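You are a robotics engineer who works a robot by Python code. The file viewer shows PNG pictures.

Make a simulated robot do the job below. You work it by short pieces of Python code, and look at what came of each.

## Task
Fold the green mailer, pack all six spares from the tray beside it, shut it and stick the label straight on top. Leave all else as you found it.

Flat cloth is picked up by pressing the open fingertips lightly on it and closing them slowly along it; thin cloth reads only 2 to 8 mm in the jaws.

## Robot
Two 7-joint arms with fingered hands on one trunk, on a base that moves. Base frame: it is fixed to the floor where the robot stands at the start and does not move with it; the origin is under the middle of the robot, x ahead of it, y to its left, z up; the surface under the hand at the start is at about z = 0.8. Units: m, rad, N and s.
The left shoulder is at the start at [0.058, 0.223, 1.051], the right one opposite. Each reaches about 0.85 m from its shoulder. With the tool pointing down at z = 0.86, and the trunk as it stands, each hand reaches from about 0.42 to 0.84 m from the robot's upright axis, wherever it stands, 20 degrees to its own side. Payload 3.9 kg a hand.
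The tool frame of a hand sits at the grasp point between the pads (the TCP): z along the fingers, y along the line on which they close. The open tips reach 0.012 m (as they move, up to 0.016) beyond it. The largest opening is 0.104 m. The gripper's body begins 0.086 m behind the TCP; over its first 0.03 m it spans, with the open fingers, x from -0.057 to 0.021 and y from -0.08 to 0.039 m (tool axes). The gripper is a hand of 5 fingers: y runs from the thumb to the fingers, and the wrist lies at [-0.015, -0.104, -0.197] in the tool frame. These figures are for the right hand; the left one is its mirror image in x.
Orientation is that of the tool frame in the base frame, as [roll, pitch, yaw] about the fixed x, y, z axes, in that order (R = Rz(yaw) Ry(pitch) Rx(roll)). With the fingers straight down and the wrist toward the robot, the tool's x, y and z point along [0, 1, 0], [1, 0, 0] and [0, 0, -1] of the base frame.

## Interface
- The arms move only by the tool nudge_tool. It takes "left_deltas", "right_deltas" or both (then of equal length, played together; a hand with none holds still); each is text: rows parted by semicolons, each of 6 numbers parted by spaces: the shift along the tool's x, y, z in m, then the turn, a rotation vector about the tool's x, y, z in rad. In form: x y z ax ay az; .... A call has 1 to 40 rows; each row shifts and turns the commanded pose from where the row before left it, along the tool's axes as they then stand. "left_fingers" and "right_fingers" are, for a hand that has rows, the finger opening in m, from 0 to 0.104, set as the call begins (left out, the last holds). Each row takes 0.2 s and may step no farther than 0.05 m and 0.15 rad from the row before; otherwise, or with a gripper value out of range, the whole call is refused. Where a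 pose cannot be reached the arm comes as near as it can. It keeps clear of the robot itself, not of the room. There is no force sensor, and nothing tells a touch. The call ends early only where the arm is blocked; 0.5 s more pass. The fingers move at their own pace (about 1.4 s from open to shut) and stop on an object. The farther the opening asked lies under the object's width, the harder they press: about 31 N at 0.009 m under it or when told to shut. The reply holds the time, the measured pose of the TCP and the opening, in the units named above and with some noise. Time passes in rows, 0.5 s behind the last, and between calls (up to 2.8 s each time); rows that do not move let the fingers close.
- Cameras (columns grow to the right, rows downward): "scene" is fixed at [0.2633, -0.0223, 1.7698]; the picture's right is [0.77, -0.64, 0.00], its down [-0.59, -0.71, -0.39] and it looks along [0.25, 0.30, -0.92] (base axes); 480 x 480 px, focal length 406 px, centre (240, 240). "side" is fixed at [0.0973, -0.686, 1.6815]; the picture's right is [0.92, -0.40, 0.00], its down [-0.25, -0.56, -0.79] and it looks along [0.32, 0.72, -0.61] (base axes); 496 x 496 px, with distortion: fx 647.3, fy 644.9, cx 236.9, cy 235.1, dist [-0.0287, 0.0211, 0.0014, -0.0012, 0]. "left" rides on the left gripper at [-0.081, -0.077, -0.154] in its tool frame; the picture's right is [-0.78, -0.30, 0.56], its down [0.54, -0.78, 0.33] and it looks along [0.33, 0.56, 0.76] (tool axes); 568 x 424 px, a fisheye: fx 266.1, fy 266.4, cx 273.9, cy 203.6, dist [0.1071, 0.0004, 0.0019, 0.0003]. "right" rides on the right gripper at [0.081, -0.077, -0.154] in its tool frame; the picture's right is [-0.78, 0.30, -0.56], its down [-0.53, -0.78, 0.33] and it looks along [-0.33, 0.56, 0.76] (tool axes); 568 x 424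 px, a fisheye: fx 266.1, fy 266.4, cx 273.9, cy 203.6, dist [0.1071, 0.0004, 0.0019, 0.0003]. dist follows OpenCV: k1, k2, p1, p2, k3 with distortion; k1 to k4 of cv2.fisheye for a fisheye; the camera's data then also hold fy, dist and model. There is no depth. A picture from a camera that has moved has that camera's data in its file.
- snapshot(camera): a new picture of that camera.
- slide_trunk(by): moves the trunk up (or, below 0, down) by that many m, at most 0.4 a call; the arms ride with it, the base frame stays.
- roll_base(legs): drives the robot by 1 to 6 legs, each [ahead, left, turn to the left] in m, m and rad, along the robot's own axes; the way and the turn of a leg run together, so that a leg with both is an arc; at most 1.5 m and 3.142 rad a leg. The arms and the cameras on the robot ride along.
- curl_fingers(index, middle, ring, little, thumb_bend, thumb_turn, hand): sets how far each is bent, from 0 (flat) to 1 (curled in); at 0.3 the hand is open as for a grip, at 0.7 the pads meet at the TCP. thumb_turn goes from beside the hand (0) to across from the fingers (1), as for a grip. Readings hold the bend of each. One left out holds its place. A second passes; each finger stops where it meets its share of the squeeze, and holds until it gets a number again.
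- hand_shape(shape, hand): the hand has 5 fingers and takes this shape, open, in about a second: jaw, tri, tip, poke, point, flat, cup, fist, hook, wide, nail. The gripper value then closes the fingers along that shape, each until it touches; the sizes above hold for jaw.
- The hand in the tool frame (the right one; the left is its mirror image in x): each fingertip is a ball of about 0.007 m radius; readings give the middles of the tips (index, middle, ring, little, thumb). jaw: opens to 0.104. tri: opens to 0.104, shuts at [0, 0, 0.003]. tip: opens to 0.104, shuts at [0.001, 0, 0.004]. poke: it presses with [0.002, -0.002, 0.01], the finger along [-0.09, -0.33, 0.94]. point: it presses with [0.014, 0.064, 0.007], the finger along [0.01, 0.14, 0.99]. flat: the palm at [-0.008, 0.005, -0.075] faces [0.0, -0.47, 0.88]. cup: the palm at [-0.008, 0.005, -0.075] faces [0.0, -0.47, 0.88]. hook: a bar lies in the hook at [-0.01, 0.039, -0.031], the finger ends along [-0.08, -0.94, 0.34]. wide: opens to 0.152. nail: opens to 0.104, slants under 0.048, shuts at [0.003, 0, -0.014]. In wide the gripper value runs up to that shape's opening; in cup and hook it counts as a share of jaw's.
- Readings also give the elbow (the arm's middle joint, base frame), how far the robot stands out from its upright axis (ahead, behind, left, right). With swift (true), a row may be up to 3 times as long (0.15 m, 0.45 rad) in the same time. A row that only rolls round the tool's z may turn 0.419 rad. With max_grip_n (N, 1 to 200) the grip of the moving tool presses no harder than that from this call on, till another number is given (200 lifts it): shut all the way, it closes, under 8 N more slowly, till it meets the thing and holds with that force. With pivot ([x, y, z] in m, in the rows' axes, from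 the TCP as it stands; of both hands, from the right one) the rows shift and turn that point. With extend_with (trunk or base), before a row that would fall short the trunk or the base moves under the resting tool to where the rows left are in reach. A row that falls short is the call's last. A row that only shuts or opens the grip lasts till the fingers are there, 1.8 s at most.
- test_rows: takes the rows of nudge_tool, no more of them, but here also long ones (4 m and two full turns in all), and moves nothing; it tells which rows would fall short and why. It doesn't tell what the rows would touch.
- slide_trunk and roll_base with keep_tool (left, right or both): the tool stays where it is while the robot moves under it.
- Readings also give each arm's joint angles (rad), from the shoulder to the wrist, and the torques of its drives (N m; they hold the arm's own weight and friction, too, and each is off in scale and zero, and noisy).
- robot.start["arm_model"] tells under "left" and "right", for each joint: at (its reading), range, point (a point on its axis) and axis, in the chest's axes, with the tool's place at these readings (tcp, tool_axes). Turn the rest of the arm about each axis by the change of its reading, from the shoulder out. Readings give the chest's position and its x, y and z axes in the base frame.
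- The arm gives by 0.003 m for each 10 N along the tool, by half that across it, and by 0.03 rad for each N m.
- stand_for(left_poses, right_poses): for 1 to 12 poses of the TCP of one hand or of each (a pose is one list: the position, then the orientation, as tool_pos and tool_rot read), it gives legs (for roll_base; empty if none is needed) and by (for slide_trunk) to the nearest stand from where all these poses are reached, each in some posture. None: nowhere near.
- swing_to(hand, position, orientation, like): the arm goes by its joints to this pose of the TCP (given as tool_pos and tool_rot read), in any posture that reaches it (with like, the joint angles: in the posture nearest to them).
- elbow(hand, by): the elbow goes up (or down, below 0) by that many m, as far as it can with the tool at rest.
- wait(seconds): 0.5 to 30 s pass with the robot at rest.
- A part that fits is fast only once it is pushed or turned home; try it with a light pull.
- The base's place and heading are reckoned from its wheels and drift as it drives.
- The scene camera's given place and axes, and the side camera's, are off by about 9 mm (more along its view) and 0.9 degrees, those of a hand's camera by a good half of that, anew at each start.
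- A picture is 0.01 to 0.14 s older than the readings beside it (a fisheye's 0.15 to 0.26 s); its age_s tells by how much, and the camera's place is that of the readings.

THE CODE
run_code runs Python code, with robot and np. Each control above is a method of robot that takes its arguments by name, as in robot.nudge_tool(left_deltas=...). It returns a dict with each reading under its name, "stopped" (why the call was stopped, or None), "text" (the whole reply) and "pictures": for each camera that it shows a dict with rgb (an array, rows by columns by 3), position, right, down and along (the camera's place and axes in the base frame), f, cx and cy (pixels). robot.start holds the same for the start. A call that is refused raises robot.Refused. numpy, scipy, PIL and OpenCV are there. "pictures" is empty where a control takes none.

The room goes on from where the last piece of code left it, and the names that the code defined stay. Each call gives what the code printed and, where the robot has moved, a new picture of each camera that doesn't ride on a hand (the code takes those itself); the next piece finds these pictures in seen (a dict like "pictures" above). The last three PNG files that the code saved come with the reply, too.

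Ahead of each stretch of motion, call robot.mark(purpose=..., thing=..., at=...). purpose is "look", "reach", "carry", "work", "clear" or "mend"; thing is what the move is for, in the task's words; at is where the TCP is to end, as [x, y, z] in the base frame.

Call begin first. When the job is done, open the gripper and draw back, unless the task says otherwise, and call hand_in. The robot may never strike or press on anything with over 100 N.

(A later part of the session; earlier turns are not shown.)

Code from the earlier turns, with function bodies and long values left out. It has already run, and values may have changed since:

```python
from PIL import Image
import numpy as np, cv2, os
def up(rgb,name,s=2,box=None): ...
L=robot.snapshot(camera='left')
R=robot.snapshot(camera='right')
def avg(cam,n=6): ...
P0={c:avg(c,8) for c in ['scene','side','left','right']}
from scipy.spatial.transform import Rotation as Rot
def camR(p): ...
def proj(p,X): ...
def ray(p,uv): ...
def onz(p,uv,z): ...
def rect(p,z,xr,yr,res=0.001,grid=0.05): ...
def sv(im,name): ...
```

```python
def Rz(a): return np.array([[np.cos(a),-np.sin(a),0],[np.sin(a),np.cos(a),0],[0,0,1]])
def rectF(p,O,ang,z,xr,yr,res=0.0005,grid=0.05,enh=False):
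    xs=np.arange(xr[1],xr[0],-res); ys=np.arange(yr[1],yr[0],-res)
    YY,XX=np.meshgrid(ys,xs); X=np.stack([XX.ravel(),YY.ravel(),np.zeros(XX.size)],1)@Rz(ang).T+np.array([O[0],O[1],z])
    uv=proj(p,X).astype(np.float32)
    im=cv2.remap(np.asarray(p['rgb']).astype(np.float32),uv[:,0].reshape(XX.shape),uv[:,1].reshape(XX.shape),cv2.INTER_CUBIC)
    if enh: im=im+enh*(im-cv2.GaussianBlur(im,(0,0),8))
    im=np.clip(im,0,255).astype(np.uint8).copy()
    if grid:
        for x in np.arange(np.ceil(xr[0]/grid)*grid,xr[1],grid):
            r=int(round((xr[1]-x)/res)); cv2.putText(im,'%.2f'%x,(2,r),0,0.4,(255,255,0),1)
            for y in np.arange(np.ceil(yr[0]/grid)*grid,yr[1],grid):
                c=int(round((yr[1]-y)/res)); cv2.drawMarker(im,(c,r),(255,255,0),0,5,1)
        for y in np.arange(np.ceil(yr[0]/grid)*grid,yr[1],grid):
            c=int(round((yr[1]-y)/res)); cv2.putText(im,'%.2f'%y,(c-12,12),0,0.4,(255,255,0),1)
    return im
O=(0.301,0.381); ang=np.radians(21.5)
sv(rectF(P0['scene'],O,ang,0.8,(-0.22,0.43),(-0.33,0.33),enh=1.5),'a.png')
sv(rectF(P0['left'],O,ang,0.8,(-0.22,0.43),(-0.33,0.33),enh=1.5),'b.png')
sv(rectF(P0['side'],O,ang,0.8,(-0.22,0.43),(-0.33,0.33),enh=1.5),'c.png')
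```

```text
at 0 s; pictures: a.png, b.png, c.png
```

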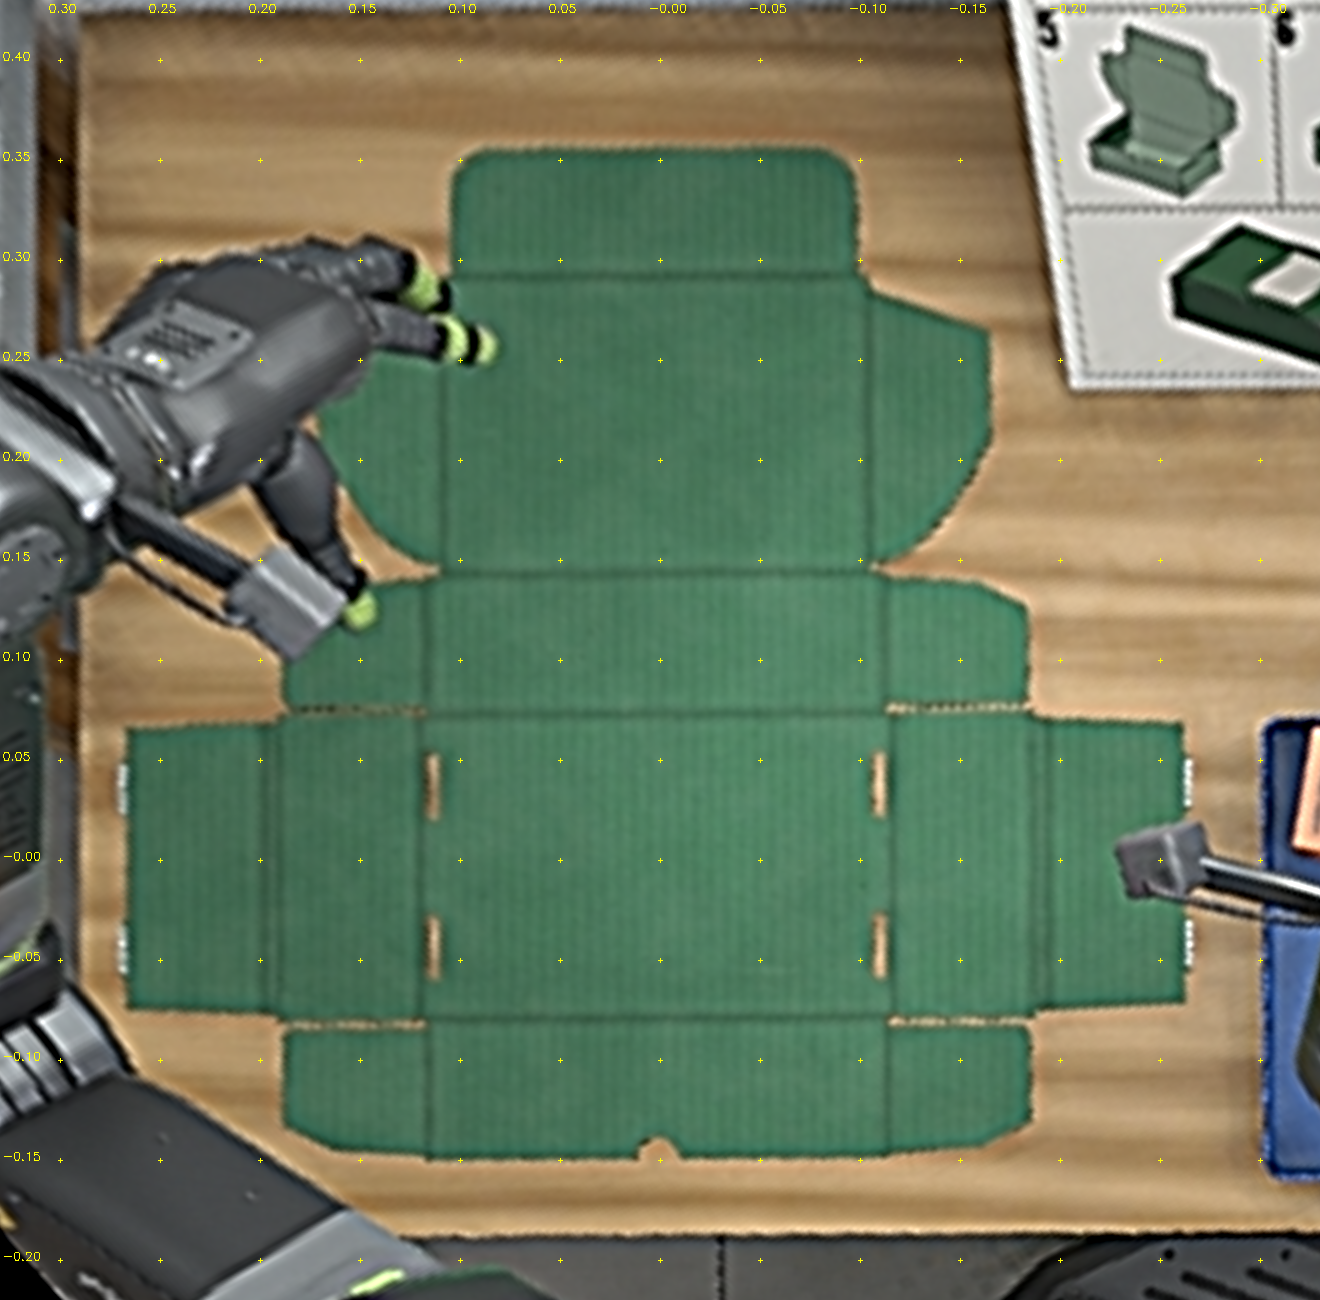

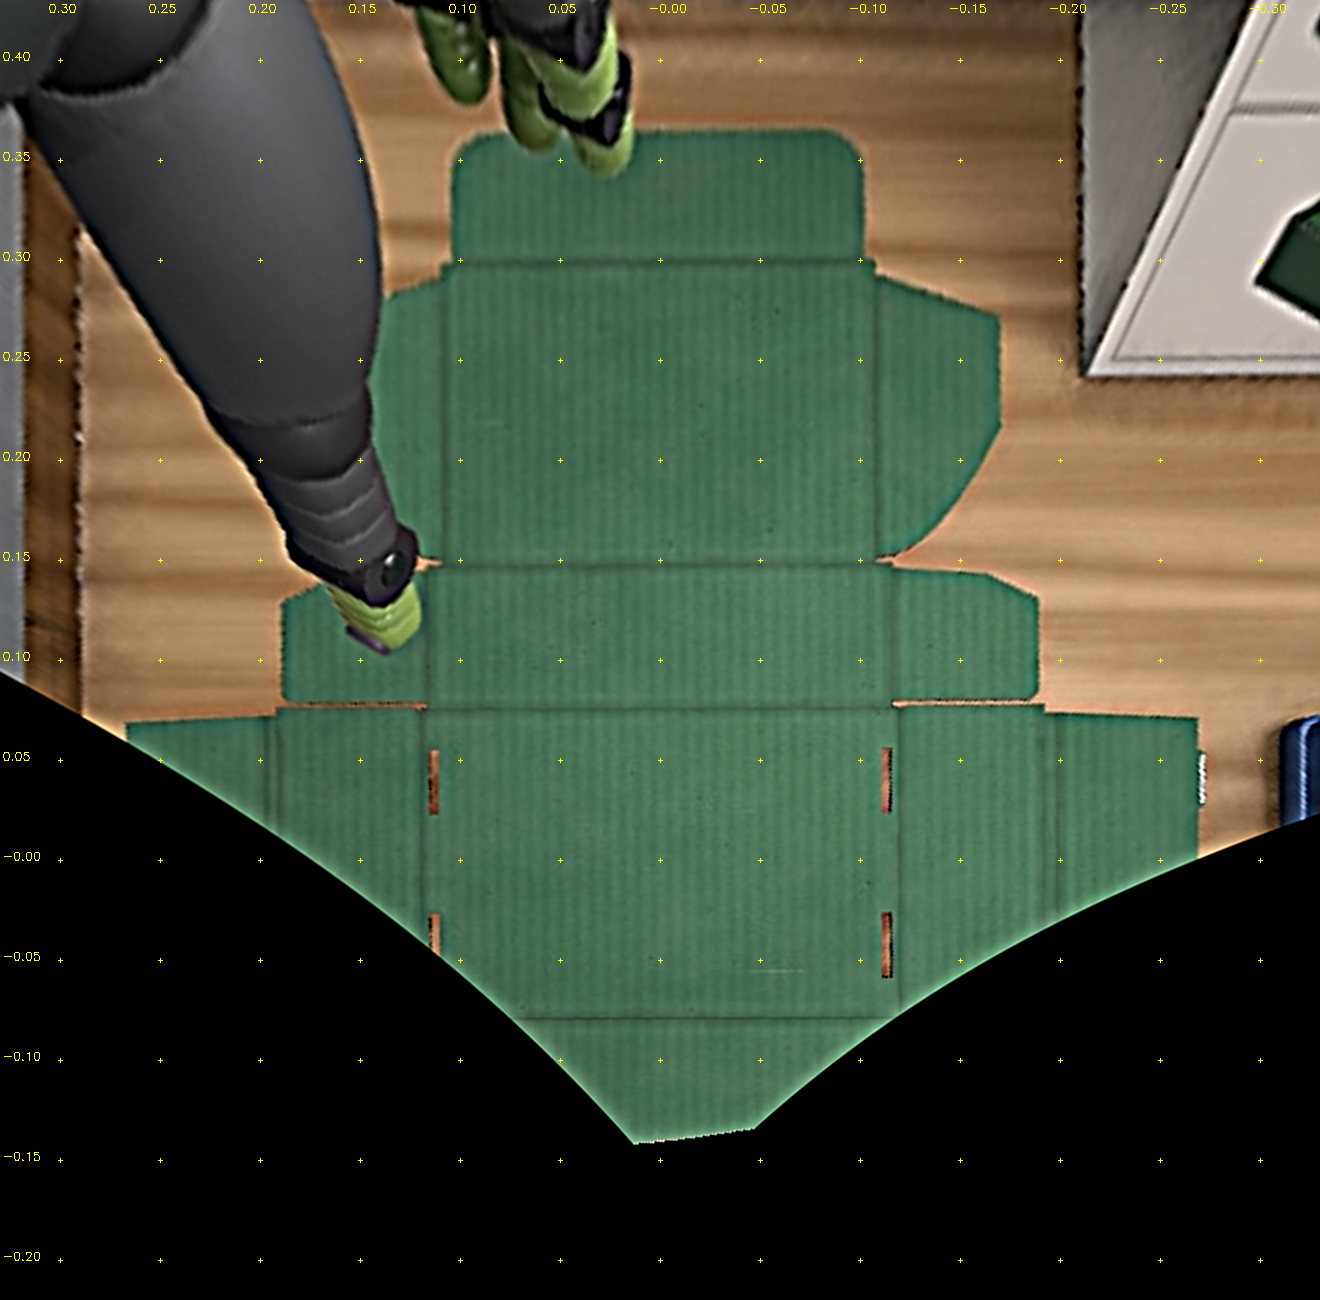

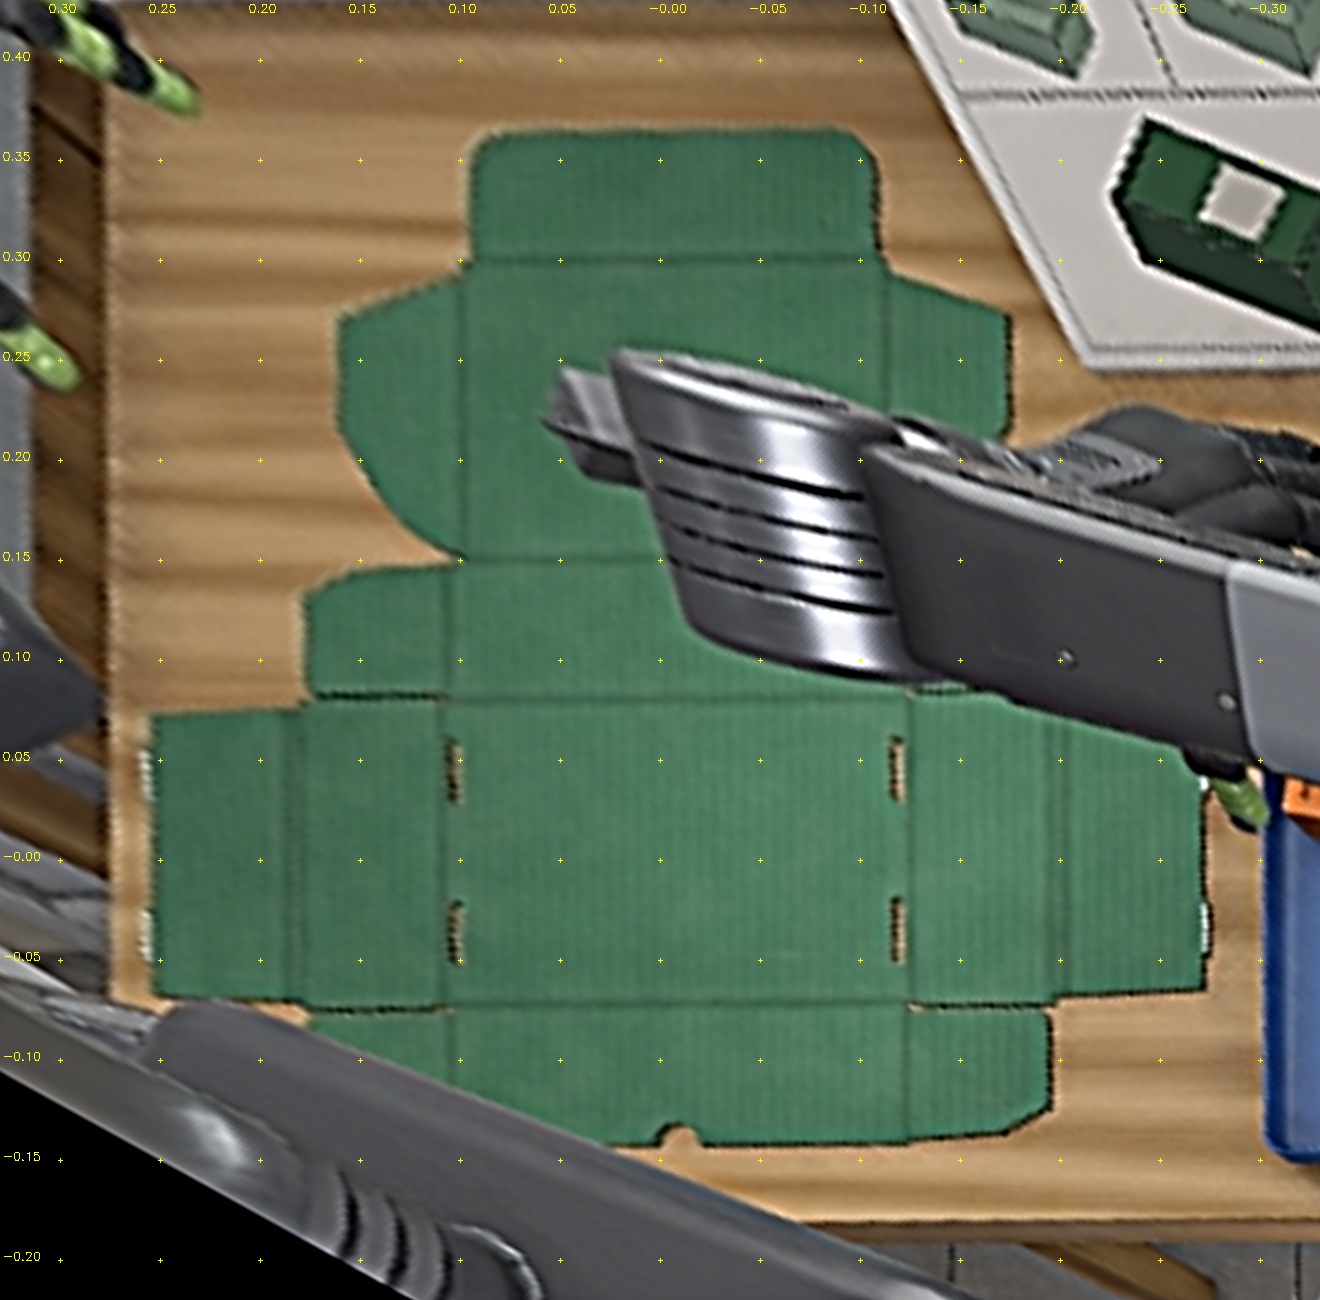

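```python
def Rof(rpy): return Rot.from_euler('xyz',rpy).as_matrix()
S=robot.start
def tipsW(S,h): return np.array(S[h+'_fingertips'])@Rof(S[h+'_tool_rot']).T+np.array(S[h+'_tool_pos'])
def crop(p,box,s,pts=None,col=(255,0,0)):
    im=np.clip(np.asarray(p['rgb']),0,255).astype(np.uint8)[box[1]:box[3],box[0]:box[2]]
    im=cv2.resize(im,None,fx=s,fy=s,interpolation=cv2.INTER_CUBIC)
    if pts is not None:
        for u,v in proj(p,pts):
            cv2.drawMarker(im,(int((u-box[0]+.5)*s),int((v-box[1]+.5)*s)),col,0,9,1)
    return im
def tile(ims,ncol):
    h=max(i.shape[0] for i in ims); w=max(i.shape[1] for i in ims); nr=(len(ims)+ncol-1)//ncol
    out=np.zeros((nr*h,ncol*w,3),np.uint8)
    for k,i in enumerate(ims): out[(k//ncol)*h:(k//ncol)*h+i.shape[0],(k%ncol)*w:(k%ncol)*w+i.shape[1]]=i
    return out
T=np.vstack([tipsW(S,'left'),tipsW(S,'right')])
sv(tile([crop(P0['left'],(190,150,290,230),7,T[:5]),crop(P0['left'],(240,280,340,360),7,T[:5]),crop(P0['right'],(265,150,365,230),7,T[5:]),crop(P0['right'],(215,280,315,360),7,T[5:])],2),'a.png')
sv(tile([crop(P0['side'],(100,90,200,175),7,T),crop(P0['side'],(215,255,315,340),7,T),crop(P0['scene'],(95,130,195,215),7,T),crop(P0['scene'],(260,295,360,380),7,T)],2),'b.png')
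sv(tile([crop(P0['left'],(400,100,568,240),4),crop(P0['right'],(0,130,168,330),4),crop(P0['side'],(50,260,220,360),4),crop(P0['left'],(230,100,400,260),4)],2),'c.png')
```

```text
at 0 s; pictures: a.png, b.png, c.png
```

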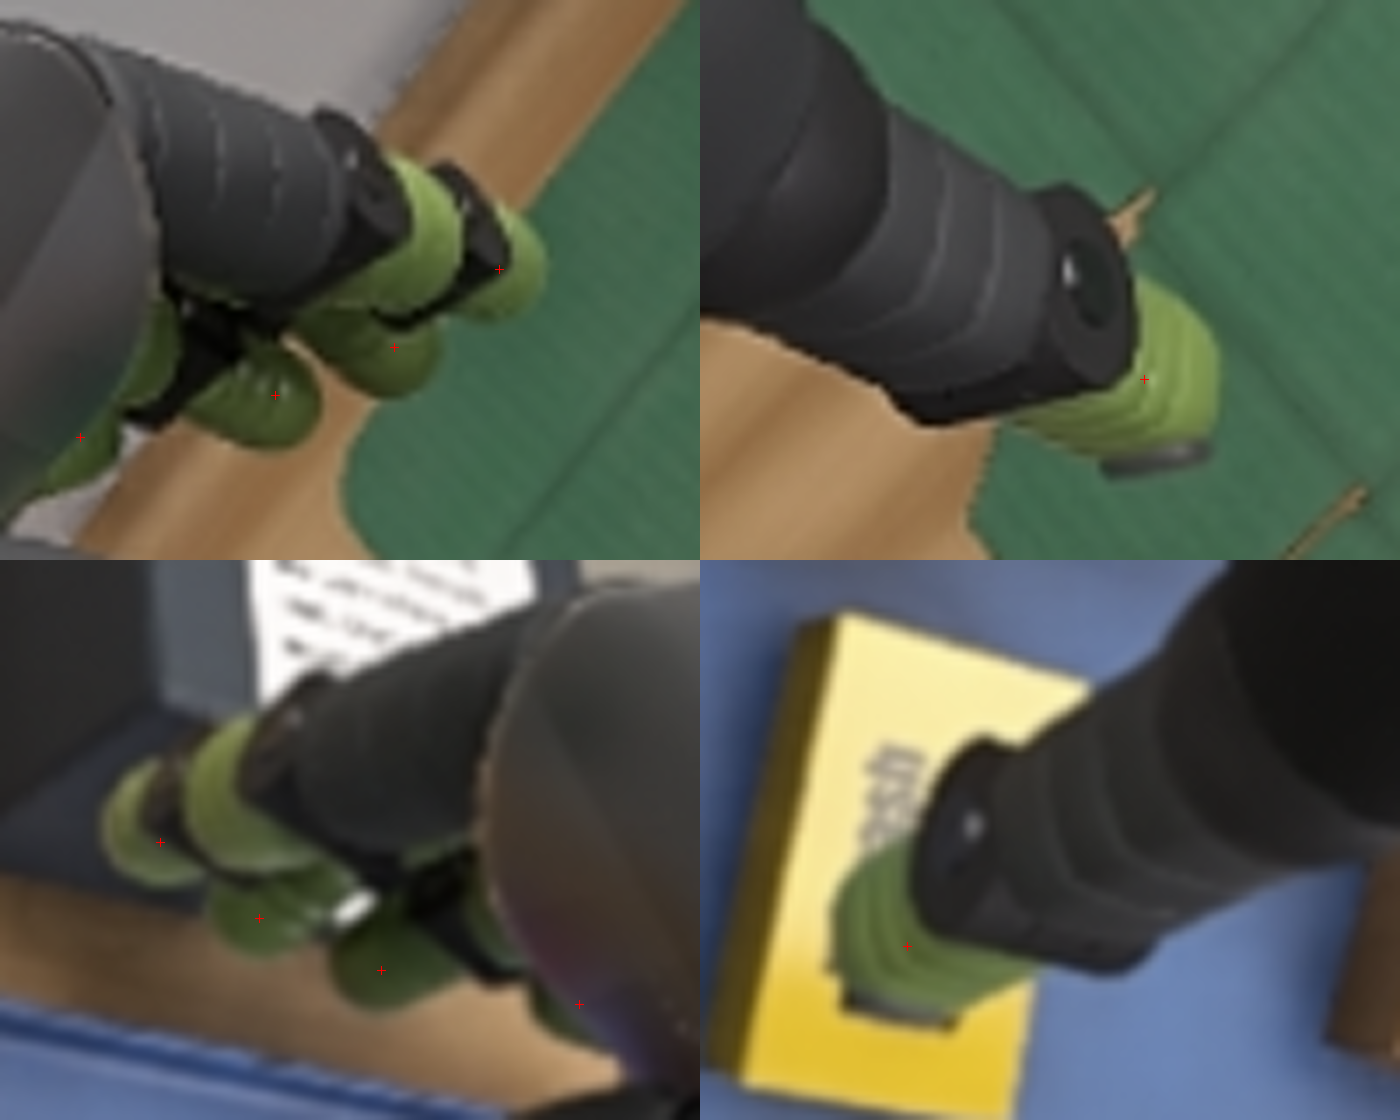

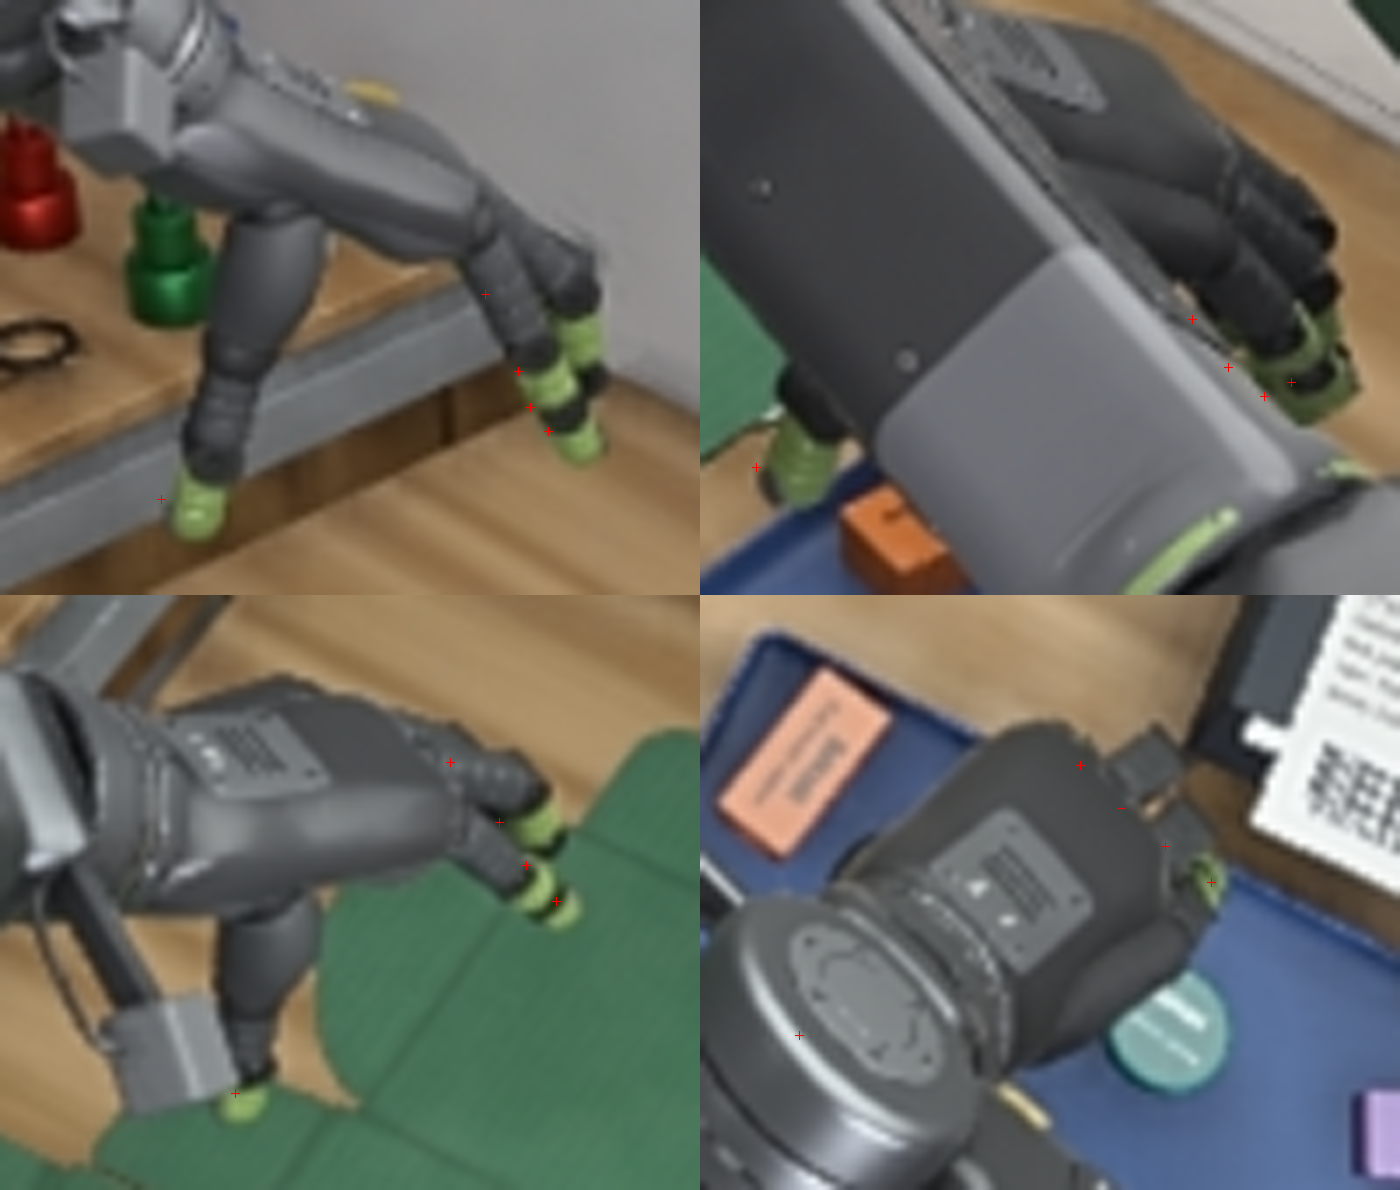

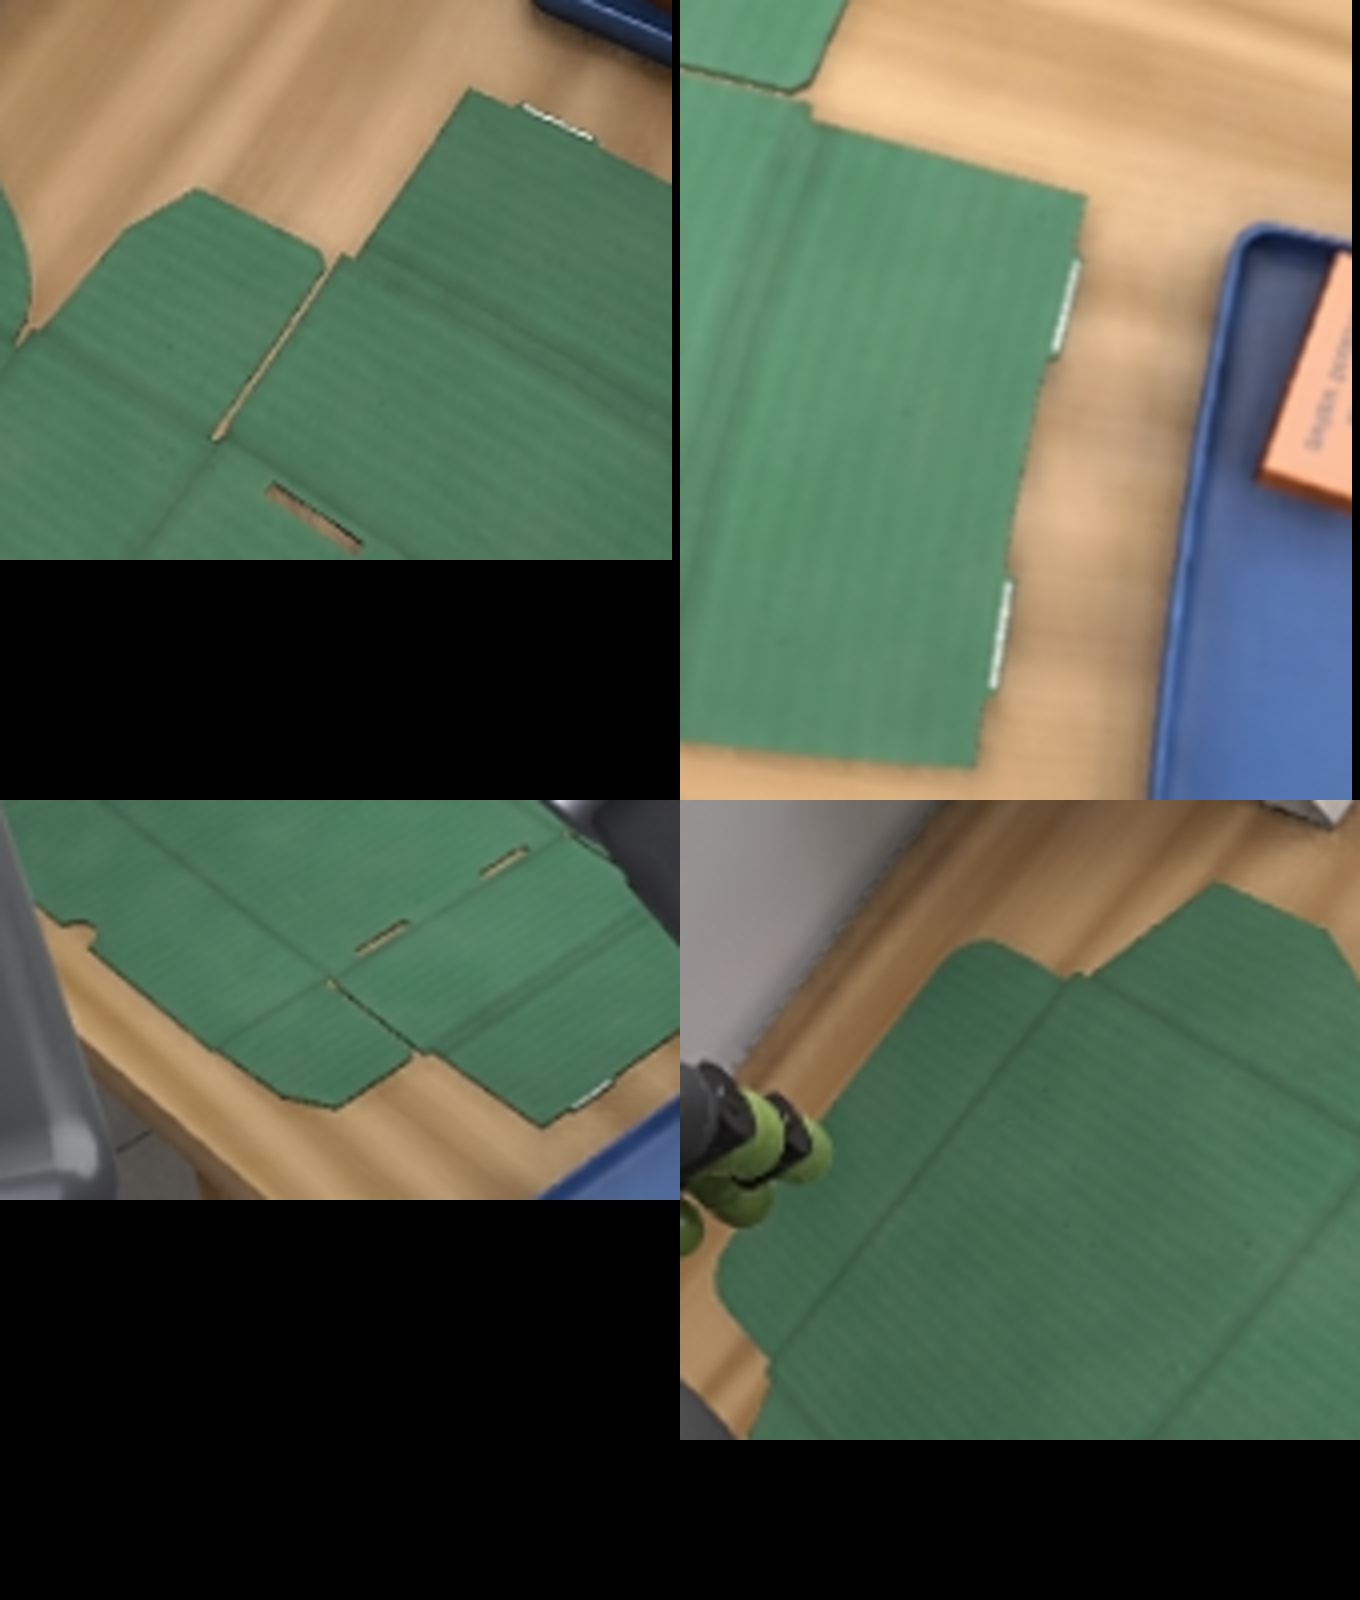

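```python
from scipy.optimize import least_squares
def patch(p,c,z,ang,half=0.018,res=0.0005):
    g=np.arange(half,-half-1e-9,-res); YY,XX=np.meshgrid(g,g)
    X=np.stack([XX.ravel(),YY.ravel(),np.zeros(XX.size)],1)@Rz(ang).T+np.array([c[0],c[1],z])
    uv=proj(p,X).astype(np.float32)
    im=cv2.remap(np.asarray(p['rgb']).astype(np.float32),uv[:,0].reshape(XX.shape),uv[:,1].reshape(XX.shape),cv2.INTER_CUBIC)
    return im
def feat(im):
    im=cv2.GaussianBlur(im,(0,0),2.0); return im[...,0].astype(np.float32)
def match(pr,pt,c,z,ang,half=0.018,srch=0.016,res=0.0005):
    a=feat(patch(pr,c,z,ang,half,res)); b=feat(patch(pt,c,z,ang,half+srch,res))
    r=cv2.matchTemplate(b,a,cv2.TM_CCOEFF_NORMED); i,j=np.unravel_index(np.argmax(r),r.shape)
    if i in(0,r.shape[0]-1) or j in(0,r.shape[1]-1): return None,0
    di=(r[i-1,j]-r[i+1,j])/(2*(r[i-1,j]-2*r[i,j]+r[i+1,j])); dj=(r[i,j-1]-r[i,j+1])/(2*(r[i,j-1]-2*r[i,j]+r[i,j+1]))
    d=np.array([srch-(i+di)*res,srch-(j+dj)*res,0])
    return np.array([c[0],c[1],z])+Rz(ang)@d, r[i,j]
F={'s1':(0.037,0.113),'s2':(-0.043,0.113),'s3':(0.038,-0.110),'s4':(-0.043,-0.110),'notch':(-0.145,0),'tl':(0.35,0.098),'tr':(0.35,-0.093),'dr':(0.262,-0.163),'vr':(0.146,-0.112),'er':(0.13,-0.178),'gr':(0.074,-0.188),'cr1':(0.068,-0.262),'cr2':(-0.07,-0.262),'gr2':(-0.078,-0.188),'er2':(-0.135,-0.178),'gl':(0.072,0.192),'cl1':(0.065,0.266),'cl2':(-0.074,0.266),'gl2':(-0.08,0.19),'el2':(-0.138,0.18),'nr':(0.288,-0.103),'card':(0.237,-0.207)}
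vis={'side':['s1','s2','s3','s4','notch','tl','tr','dr','cr2','gr2','er2','gl','cl1','nr','card'],
 'left':['s1','s3','s4','tr','dr','vr','er','gr','cr1','gl','nr','card'],
 'right':['dr','er','gr','cr1','cr2','card']}
obs=[]
for n,(u,v) in F.items():
    c=np.array([O[0],O[1],0.8])+Rz(ang)@np.array([u,v,0])
    obs.append(('scene',n,proj(P0['scene'],c)[0]))
    for cam in vis:
        if n in vis[cam]:
            X,q=match(P0['scene'],P0[cam],c,0.8,ang)
            if X is not None and q>0.8: obs.append((cam,n,proj(P0[cam],X)[0]))
            print(n,cam,None if X is None else np.round((X-c)[:2]*1000,1),round(q,2))
```

```text
s1 side [  9.4 -10.9] 0.82
s1 left [3.3 0.5] 0.94
s2 side [  9.6 -10.8] 0.83
s3 side [ 7.5 -8.2] 0.91
s3 left [ 3.  -1.5] 0.95
s4 side [ 9.5 -7.6] 0.87
s4 left [ 2.3 -1.9] 0.92
notch side [10.2 -9.3] 0.97
tl side [11.3 -5.4] 1.0
tr side [12.  -6.5] 1.0
tr left [ 9.9 -0.1] 1.0
dr side [11.4 -7.6] 0.99
dr left [ 8.4 -1.9] 0.99
dr right [ 6.1 -3.6] 1.0
vr left [ 5.5 -2.7] 0.99
er left [ 5.7 -3.5] 1.0
er right [ 4.9 -3.3] 1.0
gr left [ 4.5 -3.8] 0.99
gr right [ 4.8 -3.3] 0.99
cr1 left [ 5.2 -5.5] 1.0
cr1 right [ 4.7 -2.9] 1.0
cr2 side [ 9.4 -8.2] 0.99
cr2 right [ 2.5 -3.7] 1.0
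gr2 side [ 9.6 -8.5] 0.98
er2 side [ 9.  -8.4] 0.99
gl side [10.7 -7.8] 0.99
gl left [3.  1.8] 0.99
cl1 side [11.2 -8.5] 0.99
nr side [11.7 -7.5] 0.99
nr left [8.5 0. ] 1.0
card side [11.6  3.3] 0.8
card left [ 10.8 -10.4] 0.72
card right [ 8.5 -0.2] 0.93
at 0 s; pictures: none, as the robot has not moved
```

```python
def cp(box,s,x,y): return np.array([box[0]+x/s-.5,box[1]+y/s-.5])
TL=tipsW(S,'left'); TR=tipsW(S,'right')
tipobs=[('left',TL[0],cp((190,150),7,490,266)),('left',TL[1],cp((190,150),7,386,344)),('left',TL[2],cp((190,150),7,267,395)),
('right',TR[0],cp((265,150),7,157,268)),('right',TR[1],cp((265,150),7,260,342)),('right',TR[2],cp((265,150),7,384,395)),
('side',TL[0],cp((100,90),7,582,441)),('side',TL[4],cp((100,90),7,198,516)),('side',TR[4],cp((215,255),7,97,478)),
('scene',TL[0],cp((95,130),7,562,313)),('scene',TL[4],cp((95,130),7,242,505))]
def corr(p,d):
    q=dict(p); Rm=camR(p); q['position']=p['position']+Rm@d[:3]; Rn=Rm@Rot.from_rotvec(d[3:]).as_matrix()
    q['right'],q['down'],q['along']=Rn.T; return q
cams=['scene','side','left','right']
names=[n for n in F if n!='card' and sum(o[1]==n for o in obs)>1]
X0=np.array([(np.array([O[0],O[1],0.8])+Rz(ang)@np.array([*F[n],0]))[:2] for n in names])
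sig={'scene':(0.006,0.009),'side':(0.006,0.009),'left':(0.003,0.005),'right':(0.003,0.005)}
def res(x):
    D=x[:24].reshape(4,6); z=x[24]; X=np.c_[x[25:].reshape(-1,2),np.full(len(names),z)]
    C={c:corr(P0[c],D[i]) for i,c in enumerate(cams)}; r=[]
    for i,c in enumerate(cams): r+=list(D[i,:3]/sig[c][0])+list(D[i,3:]/sig[c][1])
    for c,n,uv in obs:
        if n in names: r+=list((proj(C[c],X[names.index(n)])[0]-uv)/0.35)
    for c,Xt,uv in tipobs: r+=list((proj(C[c],Xt)[0]-uv)/0.7)
    return np.array(r)
sol=least_squares(res,np.r_[np.zeros(24),0.8,X0.ravel()],x_scale=0.001)
cov=np.linalg.inv(sol.jac.T@sol.jac)
print('z',sol.x[24],np.sqrt(cov[24,24]),'rms',np.sqrt(np.mean(sol.fun**2)))
CD={c:sol.x[:24].reshape(4,6)[i] for i,c in enumerate(cams)}
for c in cams: print(c,np.round(CD[c]*1000,1))
print(np.round(sol.fun[24:],1))
XF=dict(zip(names,sol.x[25:].reshape(-1,2))); ZB=sol.x[24]
O=np.mean([XF[k] for k in('s1','s2','s3','s4')],0); d=XF['s1']+XF['s2']-XF['s3']-XF['s4']; print(O,np.degrees(np.arctan2(d[1],d[0]))-90,np.linalg.norm(d)/2)
C0={c:corr(P0[c],CD[c]) for c in cams}
sv(rectF(C0['scene'],O,ang,ZB,(-0.22,0.45),(-0.70,0.33),res=0.0007),'a.png')
sv(rectF(C0['left'],O,ang,ZB,(-0.22,0.43),(-0.33,0.33),enh=1.5),'b.png')
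```

```text
z 0.8029024291509951 0.0012456470232340086 rms 0.5172991850488639
scene [ -2.5   2.9 -10.2   3.6   4.7   0.8]
side [-4.7 -2.2 -4.5  0.9 -4.   4.4]
left [ 1.5 -0.6 -1.1 -5.3 -0.8  4.3]
right [ 0.7  2.7 -2.8  3.7 -4.9  1.7]
[ 0.4 -0.   0.4 -1.4  0.4  0.4  0.3  0.4 -0.2 -0.7 -1.   0.1  1.6 -1.
  0.6  0.3 -0.3 -0.5 -0.   0.3  0.1 -0.1  0.5 -0.3 -0.5  0.1 -0.7 -0.2
  0.5  0.6 -0.   0.1  0.2  0.1 -0.   0.2  0.3  0.2  0.1 -0.3  0.3 -0.4
 -0.4 -0.3  0.6  0.6 -0.3  0.3  0.3  0.5 -0.1  0.3  0.1 -0.2  0.5  0.3
 -0.1 -0.6 -0.6  0.1  0.1 -0.1 -0.8  0.7  0.5  0.6  0.1  0.6 -0.6  0.6
 -0.  -0.6  0.3 -0.1 -0.3 -0.  -0.  -0.   0.   0.  -0.2 -0.4 -0.3  0.9
 -0.1 -0.3  0.2 -0.6 -0.3  0.7 -0.1 -0.3 -0.5 -0.5  0.3 -0.4 -0.2 -0.1
 -0.2 -0.  -0.  -0.5  0.9 -0.   0.1  0.5 -0.7  0.1 -0.2  1.3 -0.3  0.1
  0.2  0.1 -1.4 -0.  -0.9 -0.5]
[0.29818006 0.38035229] 21.472928340992553 0.2231395428903958
at 0 s; pictures: a.png, b.png
```

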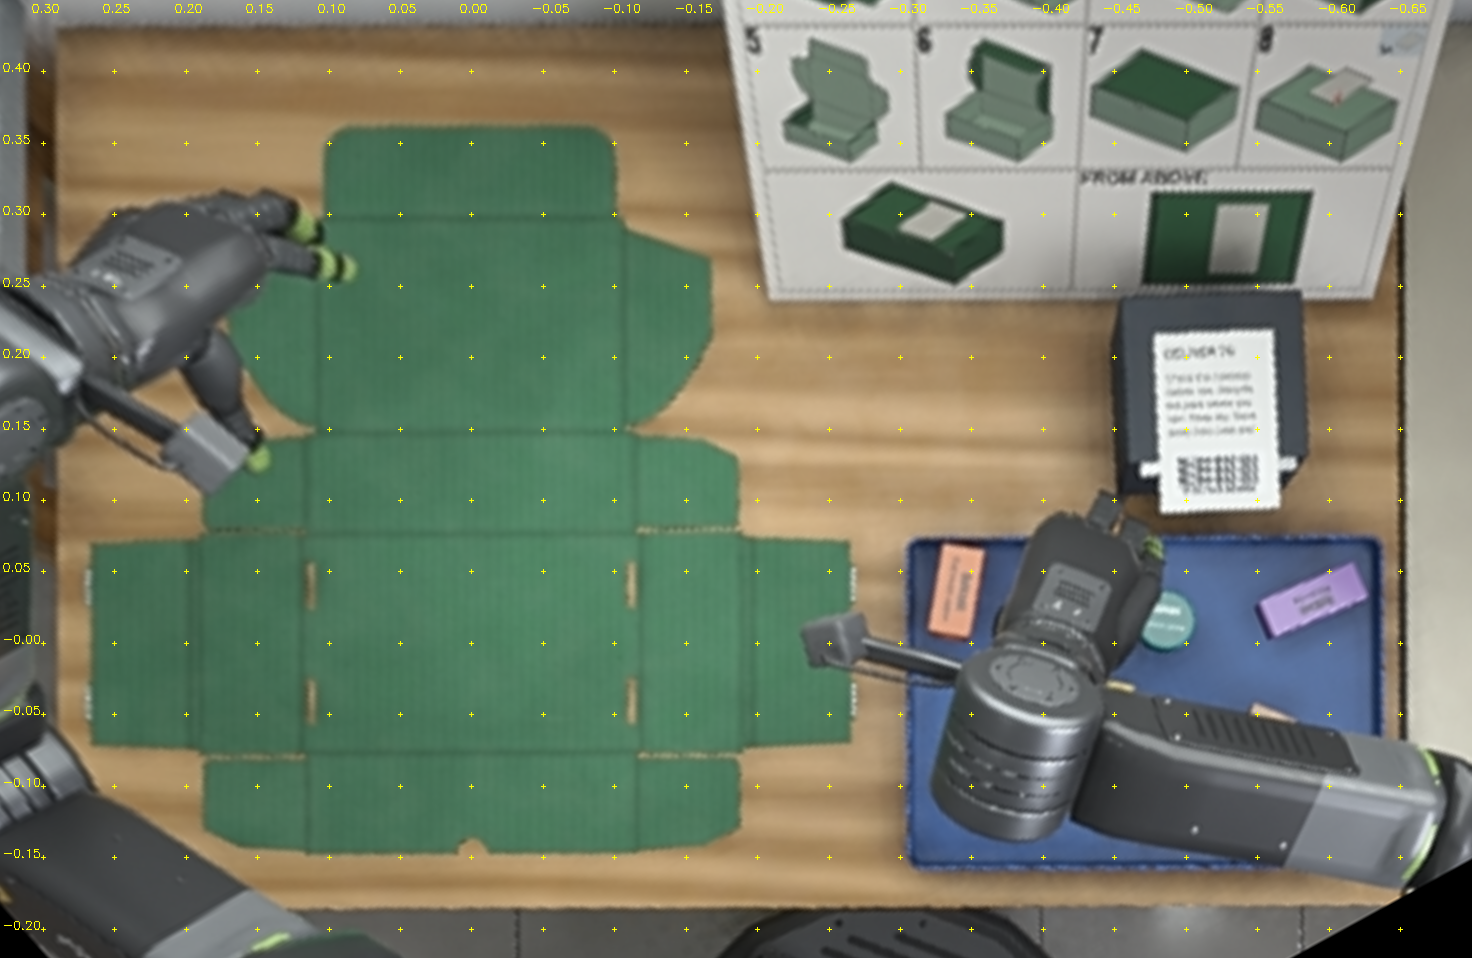

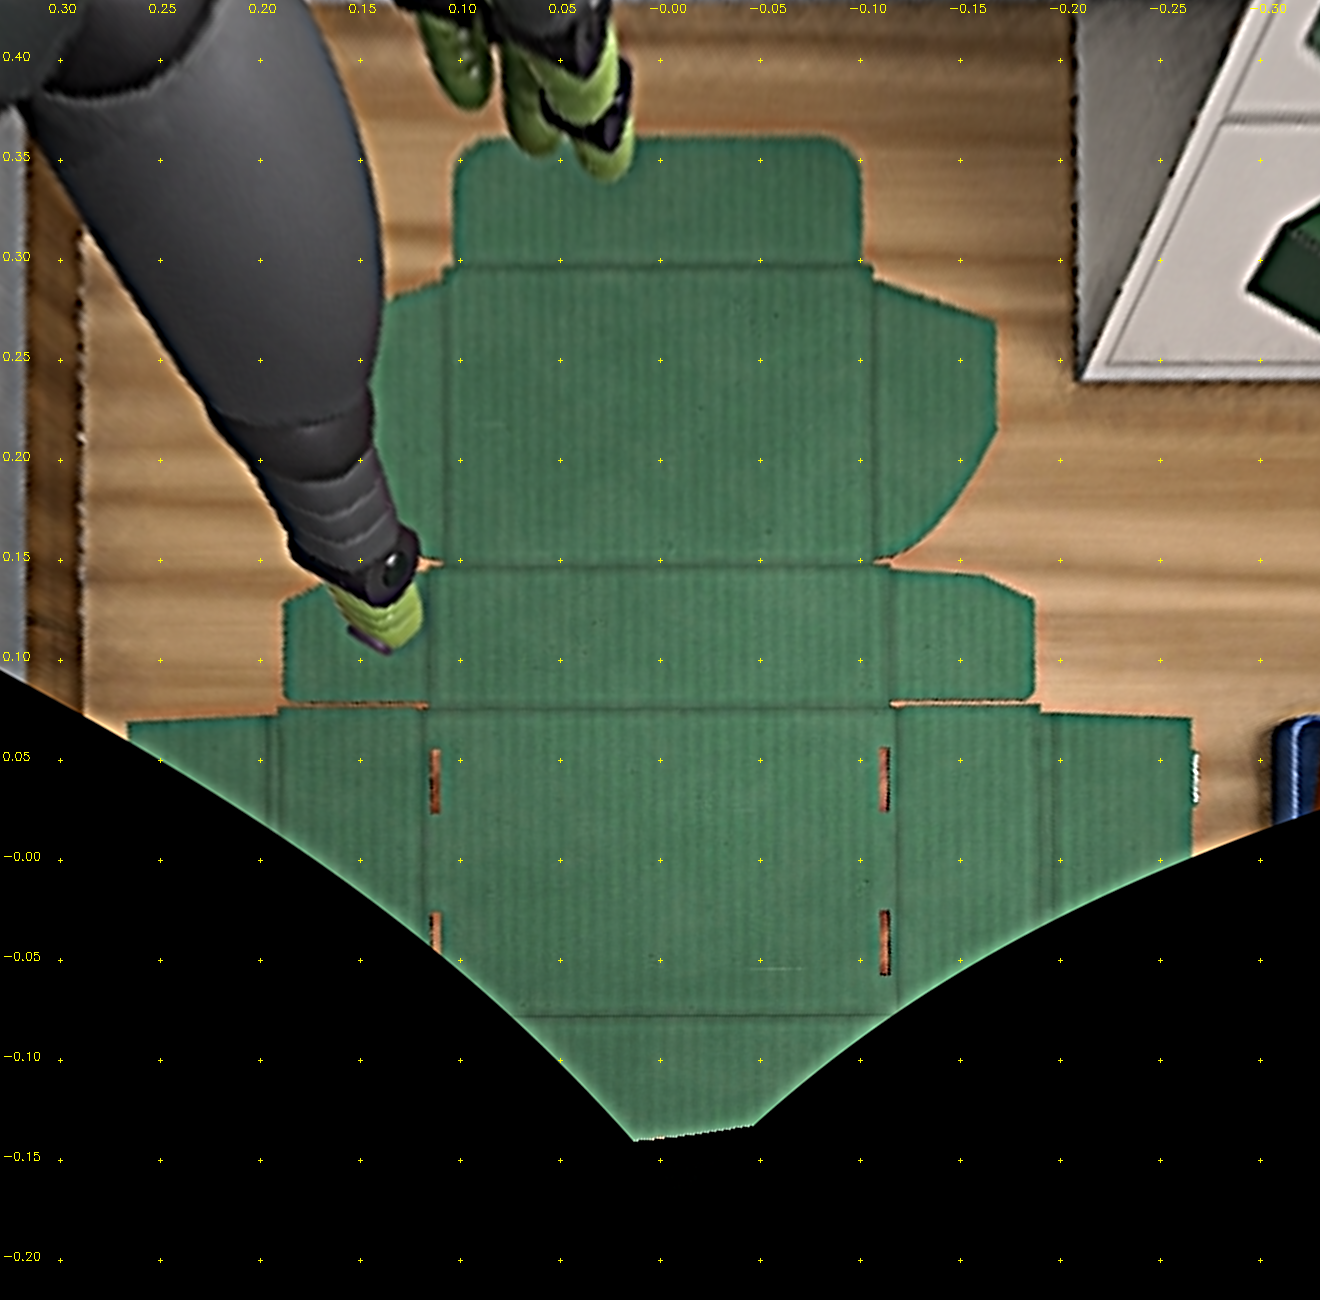

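```python
AM=robot.start['arm_model']
def rodr(a,t):
    K=np.array([[0,-a[2],a[1]],[a[2],0,-a[0]],[-a[1],a[0],0]]); return np.eye(3)+np.sin(t)*K+(1-np.cos(t))*K@K
def ortho(M):
    u,s,vt=np.linalg.svd(M); return u@vt
ARM={h:dict(at=np.array(m['at']),rng=np.array(m['range']),pt=np.array(m['point']),ax=np.array(m['axis'])/np.linalg.norm(m['axis'],axis=1)[:,None],tcp=np.array(m['tcp']),R=ortho(np.array(m['tool_axes']).T)) for h,m in AM.items()}
def fk(h,q):
    m=ARM[h]; Rm=np.eye(3); t=np.zeros(3); P=[];A=[]
    for i in range(7):
        P.append(Rm@m['pt'][i]+t); A.append(Rm@m['ax'][i])
        Ri=rodr(m['ax'][i],q[i]-m['at'][i]); t=Rm@(m['pt'][i]-Ri@m['pt'][i])+t; Rm=Rm@Ri
    return Rm@m['tcp']+t,Rm@m['R'],np.array(P),np.array(A)
def chest(S): return np.array(S['chest position']),ortho(np.array(S['chest axes']).T)
cpn,cR=chest(S)
for h in('left','right'):
    p,Rm,P,A=fk(h,S[h+'_joint angles']); print(cpn+cR@p,S[h+'_tool_pos'],np.round(Rot.from_matrix(cR@Rm).as_euler('xyz'),3))
    print('joint pts in tool',np.round((P-p)@Rm,3)[3:],np.round(A@Rm,3)[6])
    print(np.round(cpn+P@cR.T,3))
def ik(h,p,Rm,q0,it=60,mid=0.15):
    m=ARM[h]; q=np.array(q0,float); lo,hi=m['rng'][:,0]+.03,m['rng'][:,1]-.03; c=(lo+hi)/2; w=(hi-lo)/2
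    for k in range(it):
        pp,RR,P,A=fk(h,q); e=np.r_[p-pp,0.3*Rot.from_matrix(Rm@RR.T).as_rotvec()]
        J=np.vstack([np.cross(A,pp-P).T,0.3*A.T]); Ji=J.T@np.linalg.inv(J@J.T+1e-4*np.eye(6))
        g=-((q-c)/w)**5*(mid if k<it-10 else 0)
        dq=Ji@e+(np.eye(7)-Ji@J)@g; dq*=min(1,0.4/max(1e-9,np.abs(dq).max())); q=np.clip(q+dq,lo,hi)
    return q,np.linalg.norm(e),np.min(np.minimum(q-m['rng'][:,0],m['rng'][:,1]-q))
RD=np.array([[0,1,0],[1,0,0],[0,0,-1.]]).T
def Rx(a): return rodr([1,0,0],a)
def Ry(a): return rodr([0,1,0],a)
def ori(psi=0,th=0,rho=0): return Rz(np.radians(psi))@Ry(-np.radians(th))@Rx(np.radians(rho))@RD
keys={'front':((-0.13,-0.04,0.01),ori(0,20)),'hold':((0.0,-0.05,0.012),ori(70)),'far':((0.33,-0.03,0.01),ori(0,0)),'farend':((-0.03,-0.03,0.28),ori(0,20)),'ears':((0,-0.17,0.045),ori(0,0,45)),'sscoop':((0,-0.245,0.01),ori(90,20)),'stop':((0,-0.09,0.15),ori(90,20)),'pinch':((0,-0.115,0.03),ori(90)),'tray1':((0.03,-0.59,0.02),ori(20)),'tray2':((-0.08,-0.45,0.02),ori(0)),'place':((0,0.05,0.03),ori(0)),'label':((0.10,-0.52,0.08),ori(0,50))}
for su in(-0.45,-0.52,-0.60):
  for cz,cx,tilt in((0.258,0.019,9.7),(0.36,0.0,6),(0.46,-0.03,1)):
    cP=np.array([su+cx,0,cz]); cRR=Ry(np.radians(tilt)); out=[]
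    for n,(p,Rm) in keys.items():
        q,e,mg=ik('right',cRR.T@(np.array(p)-cP),cRR.T@Rm,ARM['right']['at'],50)
        out.append('%s:%s'%(n,'%.2f'%mg if e<0.002 else 'X%.0f'%(e*1000)))
    print(su,cz,' '.join(out))
```

```text
[0.399087   0.45126121 0.99785973] [0.4015, 0.4534, 0.9956] [-3.141e+00 -1.000e-03  1.570e+00]
joint pts in tool [[ 0.087 -0.299  0.023]
 [ 0.077 -0.232 -0.048]
 [ 0.015 -0.104 -0.197]
 [ 0.015 -0.071 -0.153]] [ 0.    -0.602 -0.799]
[[0.057 0.153 1.052]
 [0.057 0.223 1.052]
 [0.066 0.317 1.025]
 [0.1   0.539 0.975]
 [0.168 0.528 1.046]
 [0.295 0.466 1.195]
 [0.328 0.466 1.151]]
[0.43513195 0.0067516  0.92885106] [0.4364, 0.009, 0.9272] [-3.141e+00 -1.000e-03  1.570e+00]
joint pts in tool [[-0.307 -0.059 -0.129]
 [-0.211 -0.06  -0.153]
 [-0.015 -0.104 -0.197]
 [-0.015 -0.071 -0.153]] [0.    0.602 0.799]
[[ 0.057 -0.154  1.052]
 [ 0.057 -0.223  1.052]
 [ 0.151 -0.252  1.052]
 [ 0.376 -0.3    1.058]
 [ 0.375 -0.204  1.081]
 [ 0.331 -0.008  1.126]
 [ 0.364 -0.008  1.082]]
-0.45 0.258 front:X43 hold:X42 far:X19 farend:0.31 ears:0.28 sscoop:X385 stop:X212 pinch:X238 tray1:X272 tray2:0.30 place:0.54 label:X117
-0.45 0.36 front:0.06 hold:X46 far:X75 farend:0.20 ears:0.49 sscoop:X488 stop:X293 pinch:X299 tray1:X318 tray2:0.45 place:0.52 label:X435
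-0.45 0.46 front:X28 hold:X153 far:X119 farend:0.25 ears:0.73 sscoop:0.03 stop:X389 pinch:X390 tray1:X488 tray2:0.24 place:0.33 label:X481
-0.52 0.258 front:0.07 hold:X119 far:X89 farend:0.48 ears:0.53 sscoop:X440 stop:X272 pinch:X293 tray1:X296 tray2:0.36 place:0.56 label:0.34
-0.52 0.36 front:0.08 hold:X168 far:X164 farend:0.40 ears:0.74 sscoop:X608 stop:X349 pinch:X361 tray1:X422 tray2:0.52 place:0.52 label:0.29
-0.52 0.46 front:X24 hold:X280 far:X200 farend:0.37 ears:0.54 sscoop:0.09 stop:X464 pinch:X508 tray1:X459 tray2:0.52 place:0.41 label:0.25
-0.6 0.258 front:0.23 hold:X206 far:X179 farend:0.60 ears:0.70 sscoop:X550 stop:X369 pinch:X387 tray1:X333 tray2:0.29 place:0.51 label:0.42
-0.6 0.36 front:X3 hold:X279 far:X258 farend:0.60 ears:0.43 sscoop:X627 stop:X483 pinch:X534 tray1:X382 tray2:0.38 place:0.45 label:0.32
-0.6 0.46 front:X19 hold:X421 far:X306 farend:0.37 ears:0.27 sscoop:X68 stop:X584 pinch:X565 tray1:X435 tray2:0.44 place:0.30 label:X39
at 0 s; pictures: none, as the robot has not moved
```

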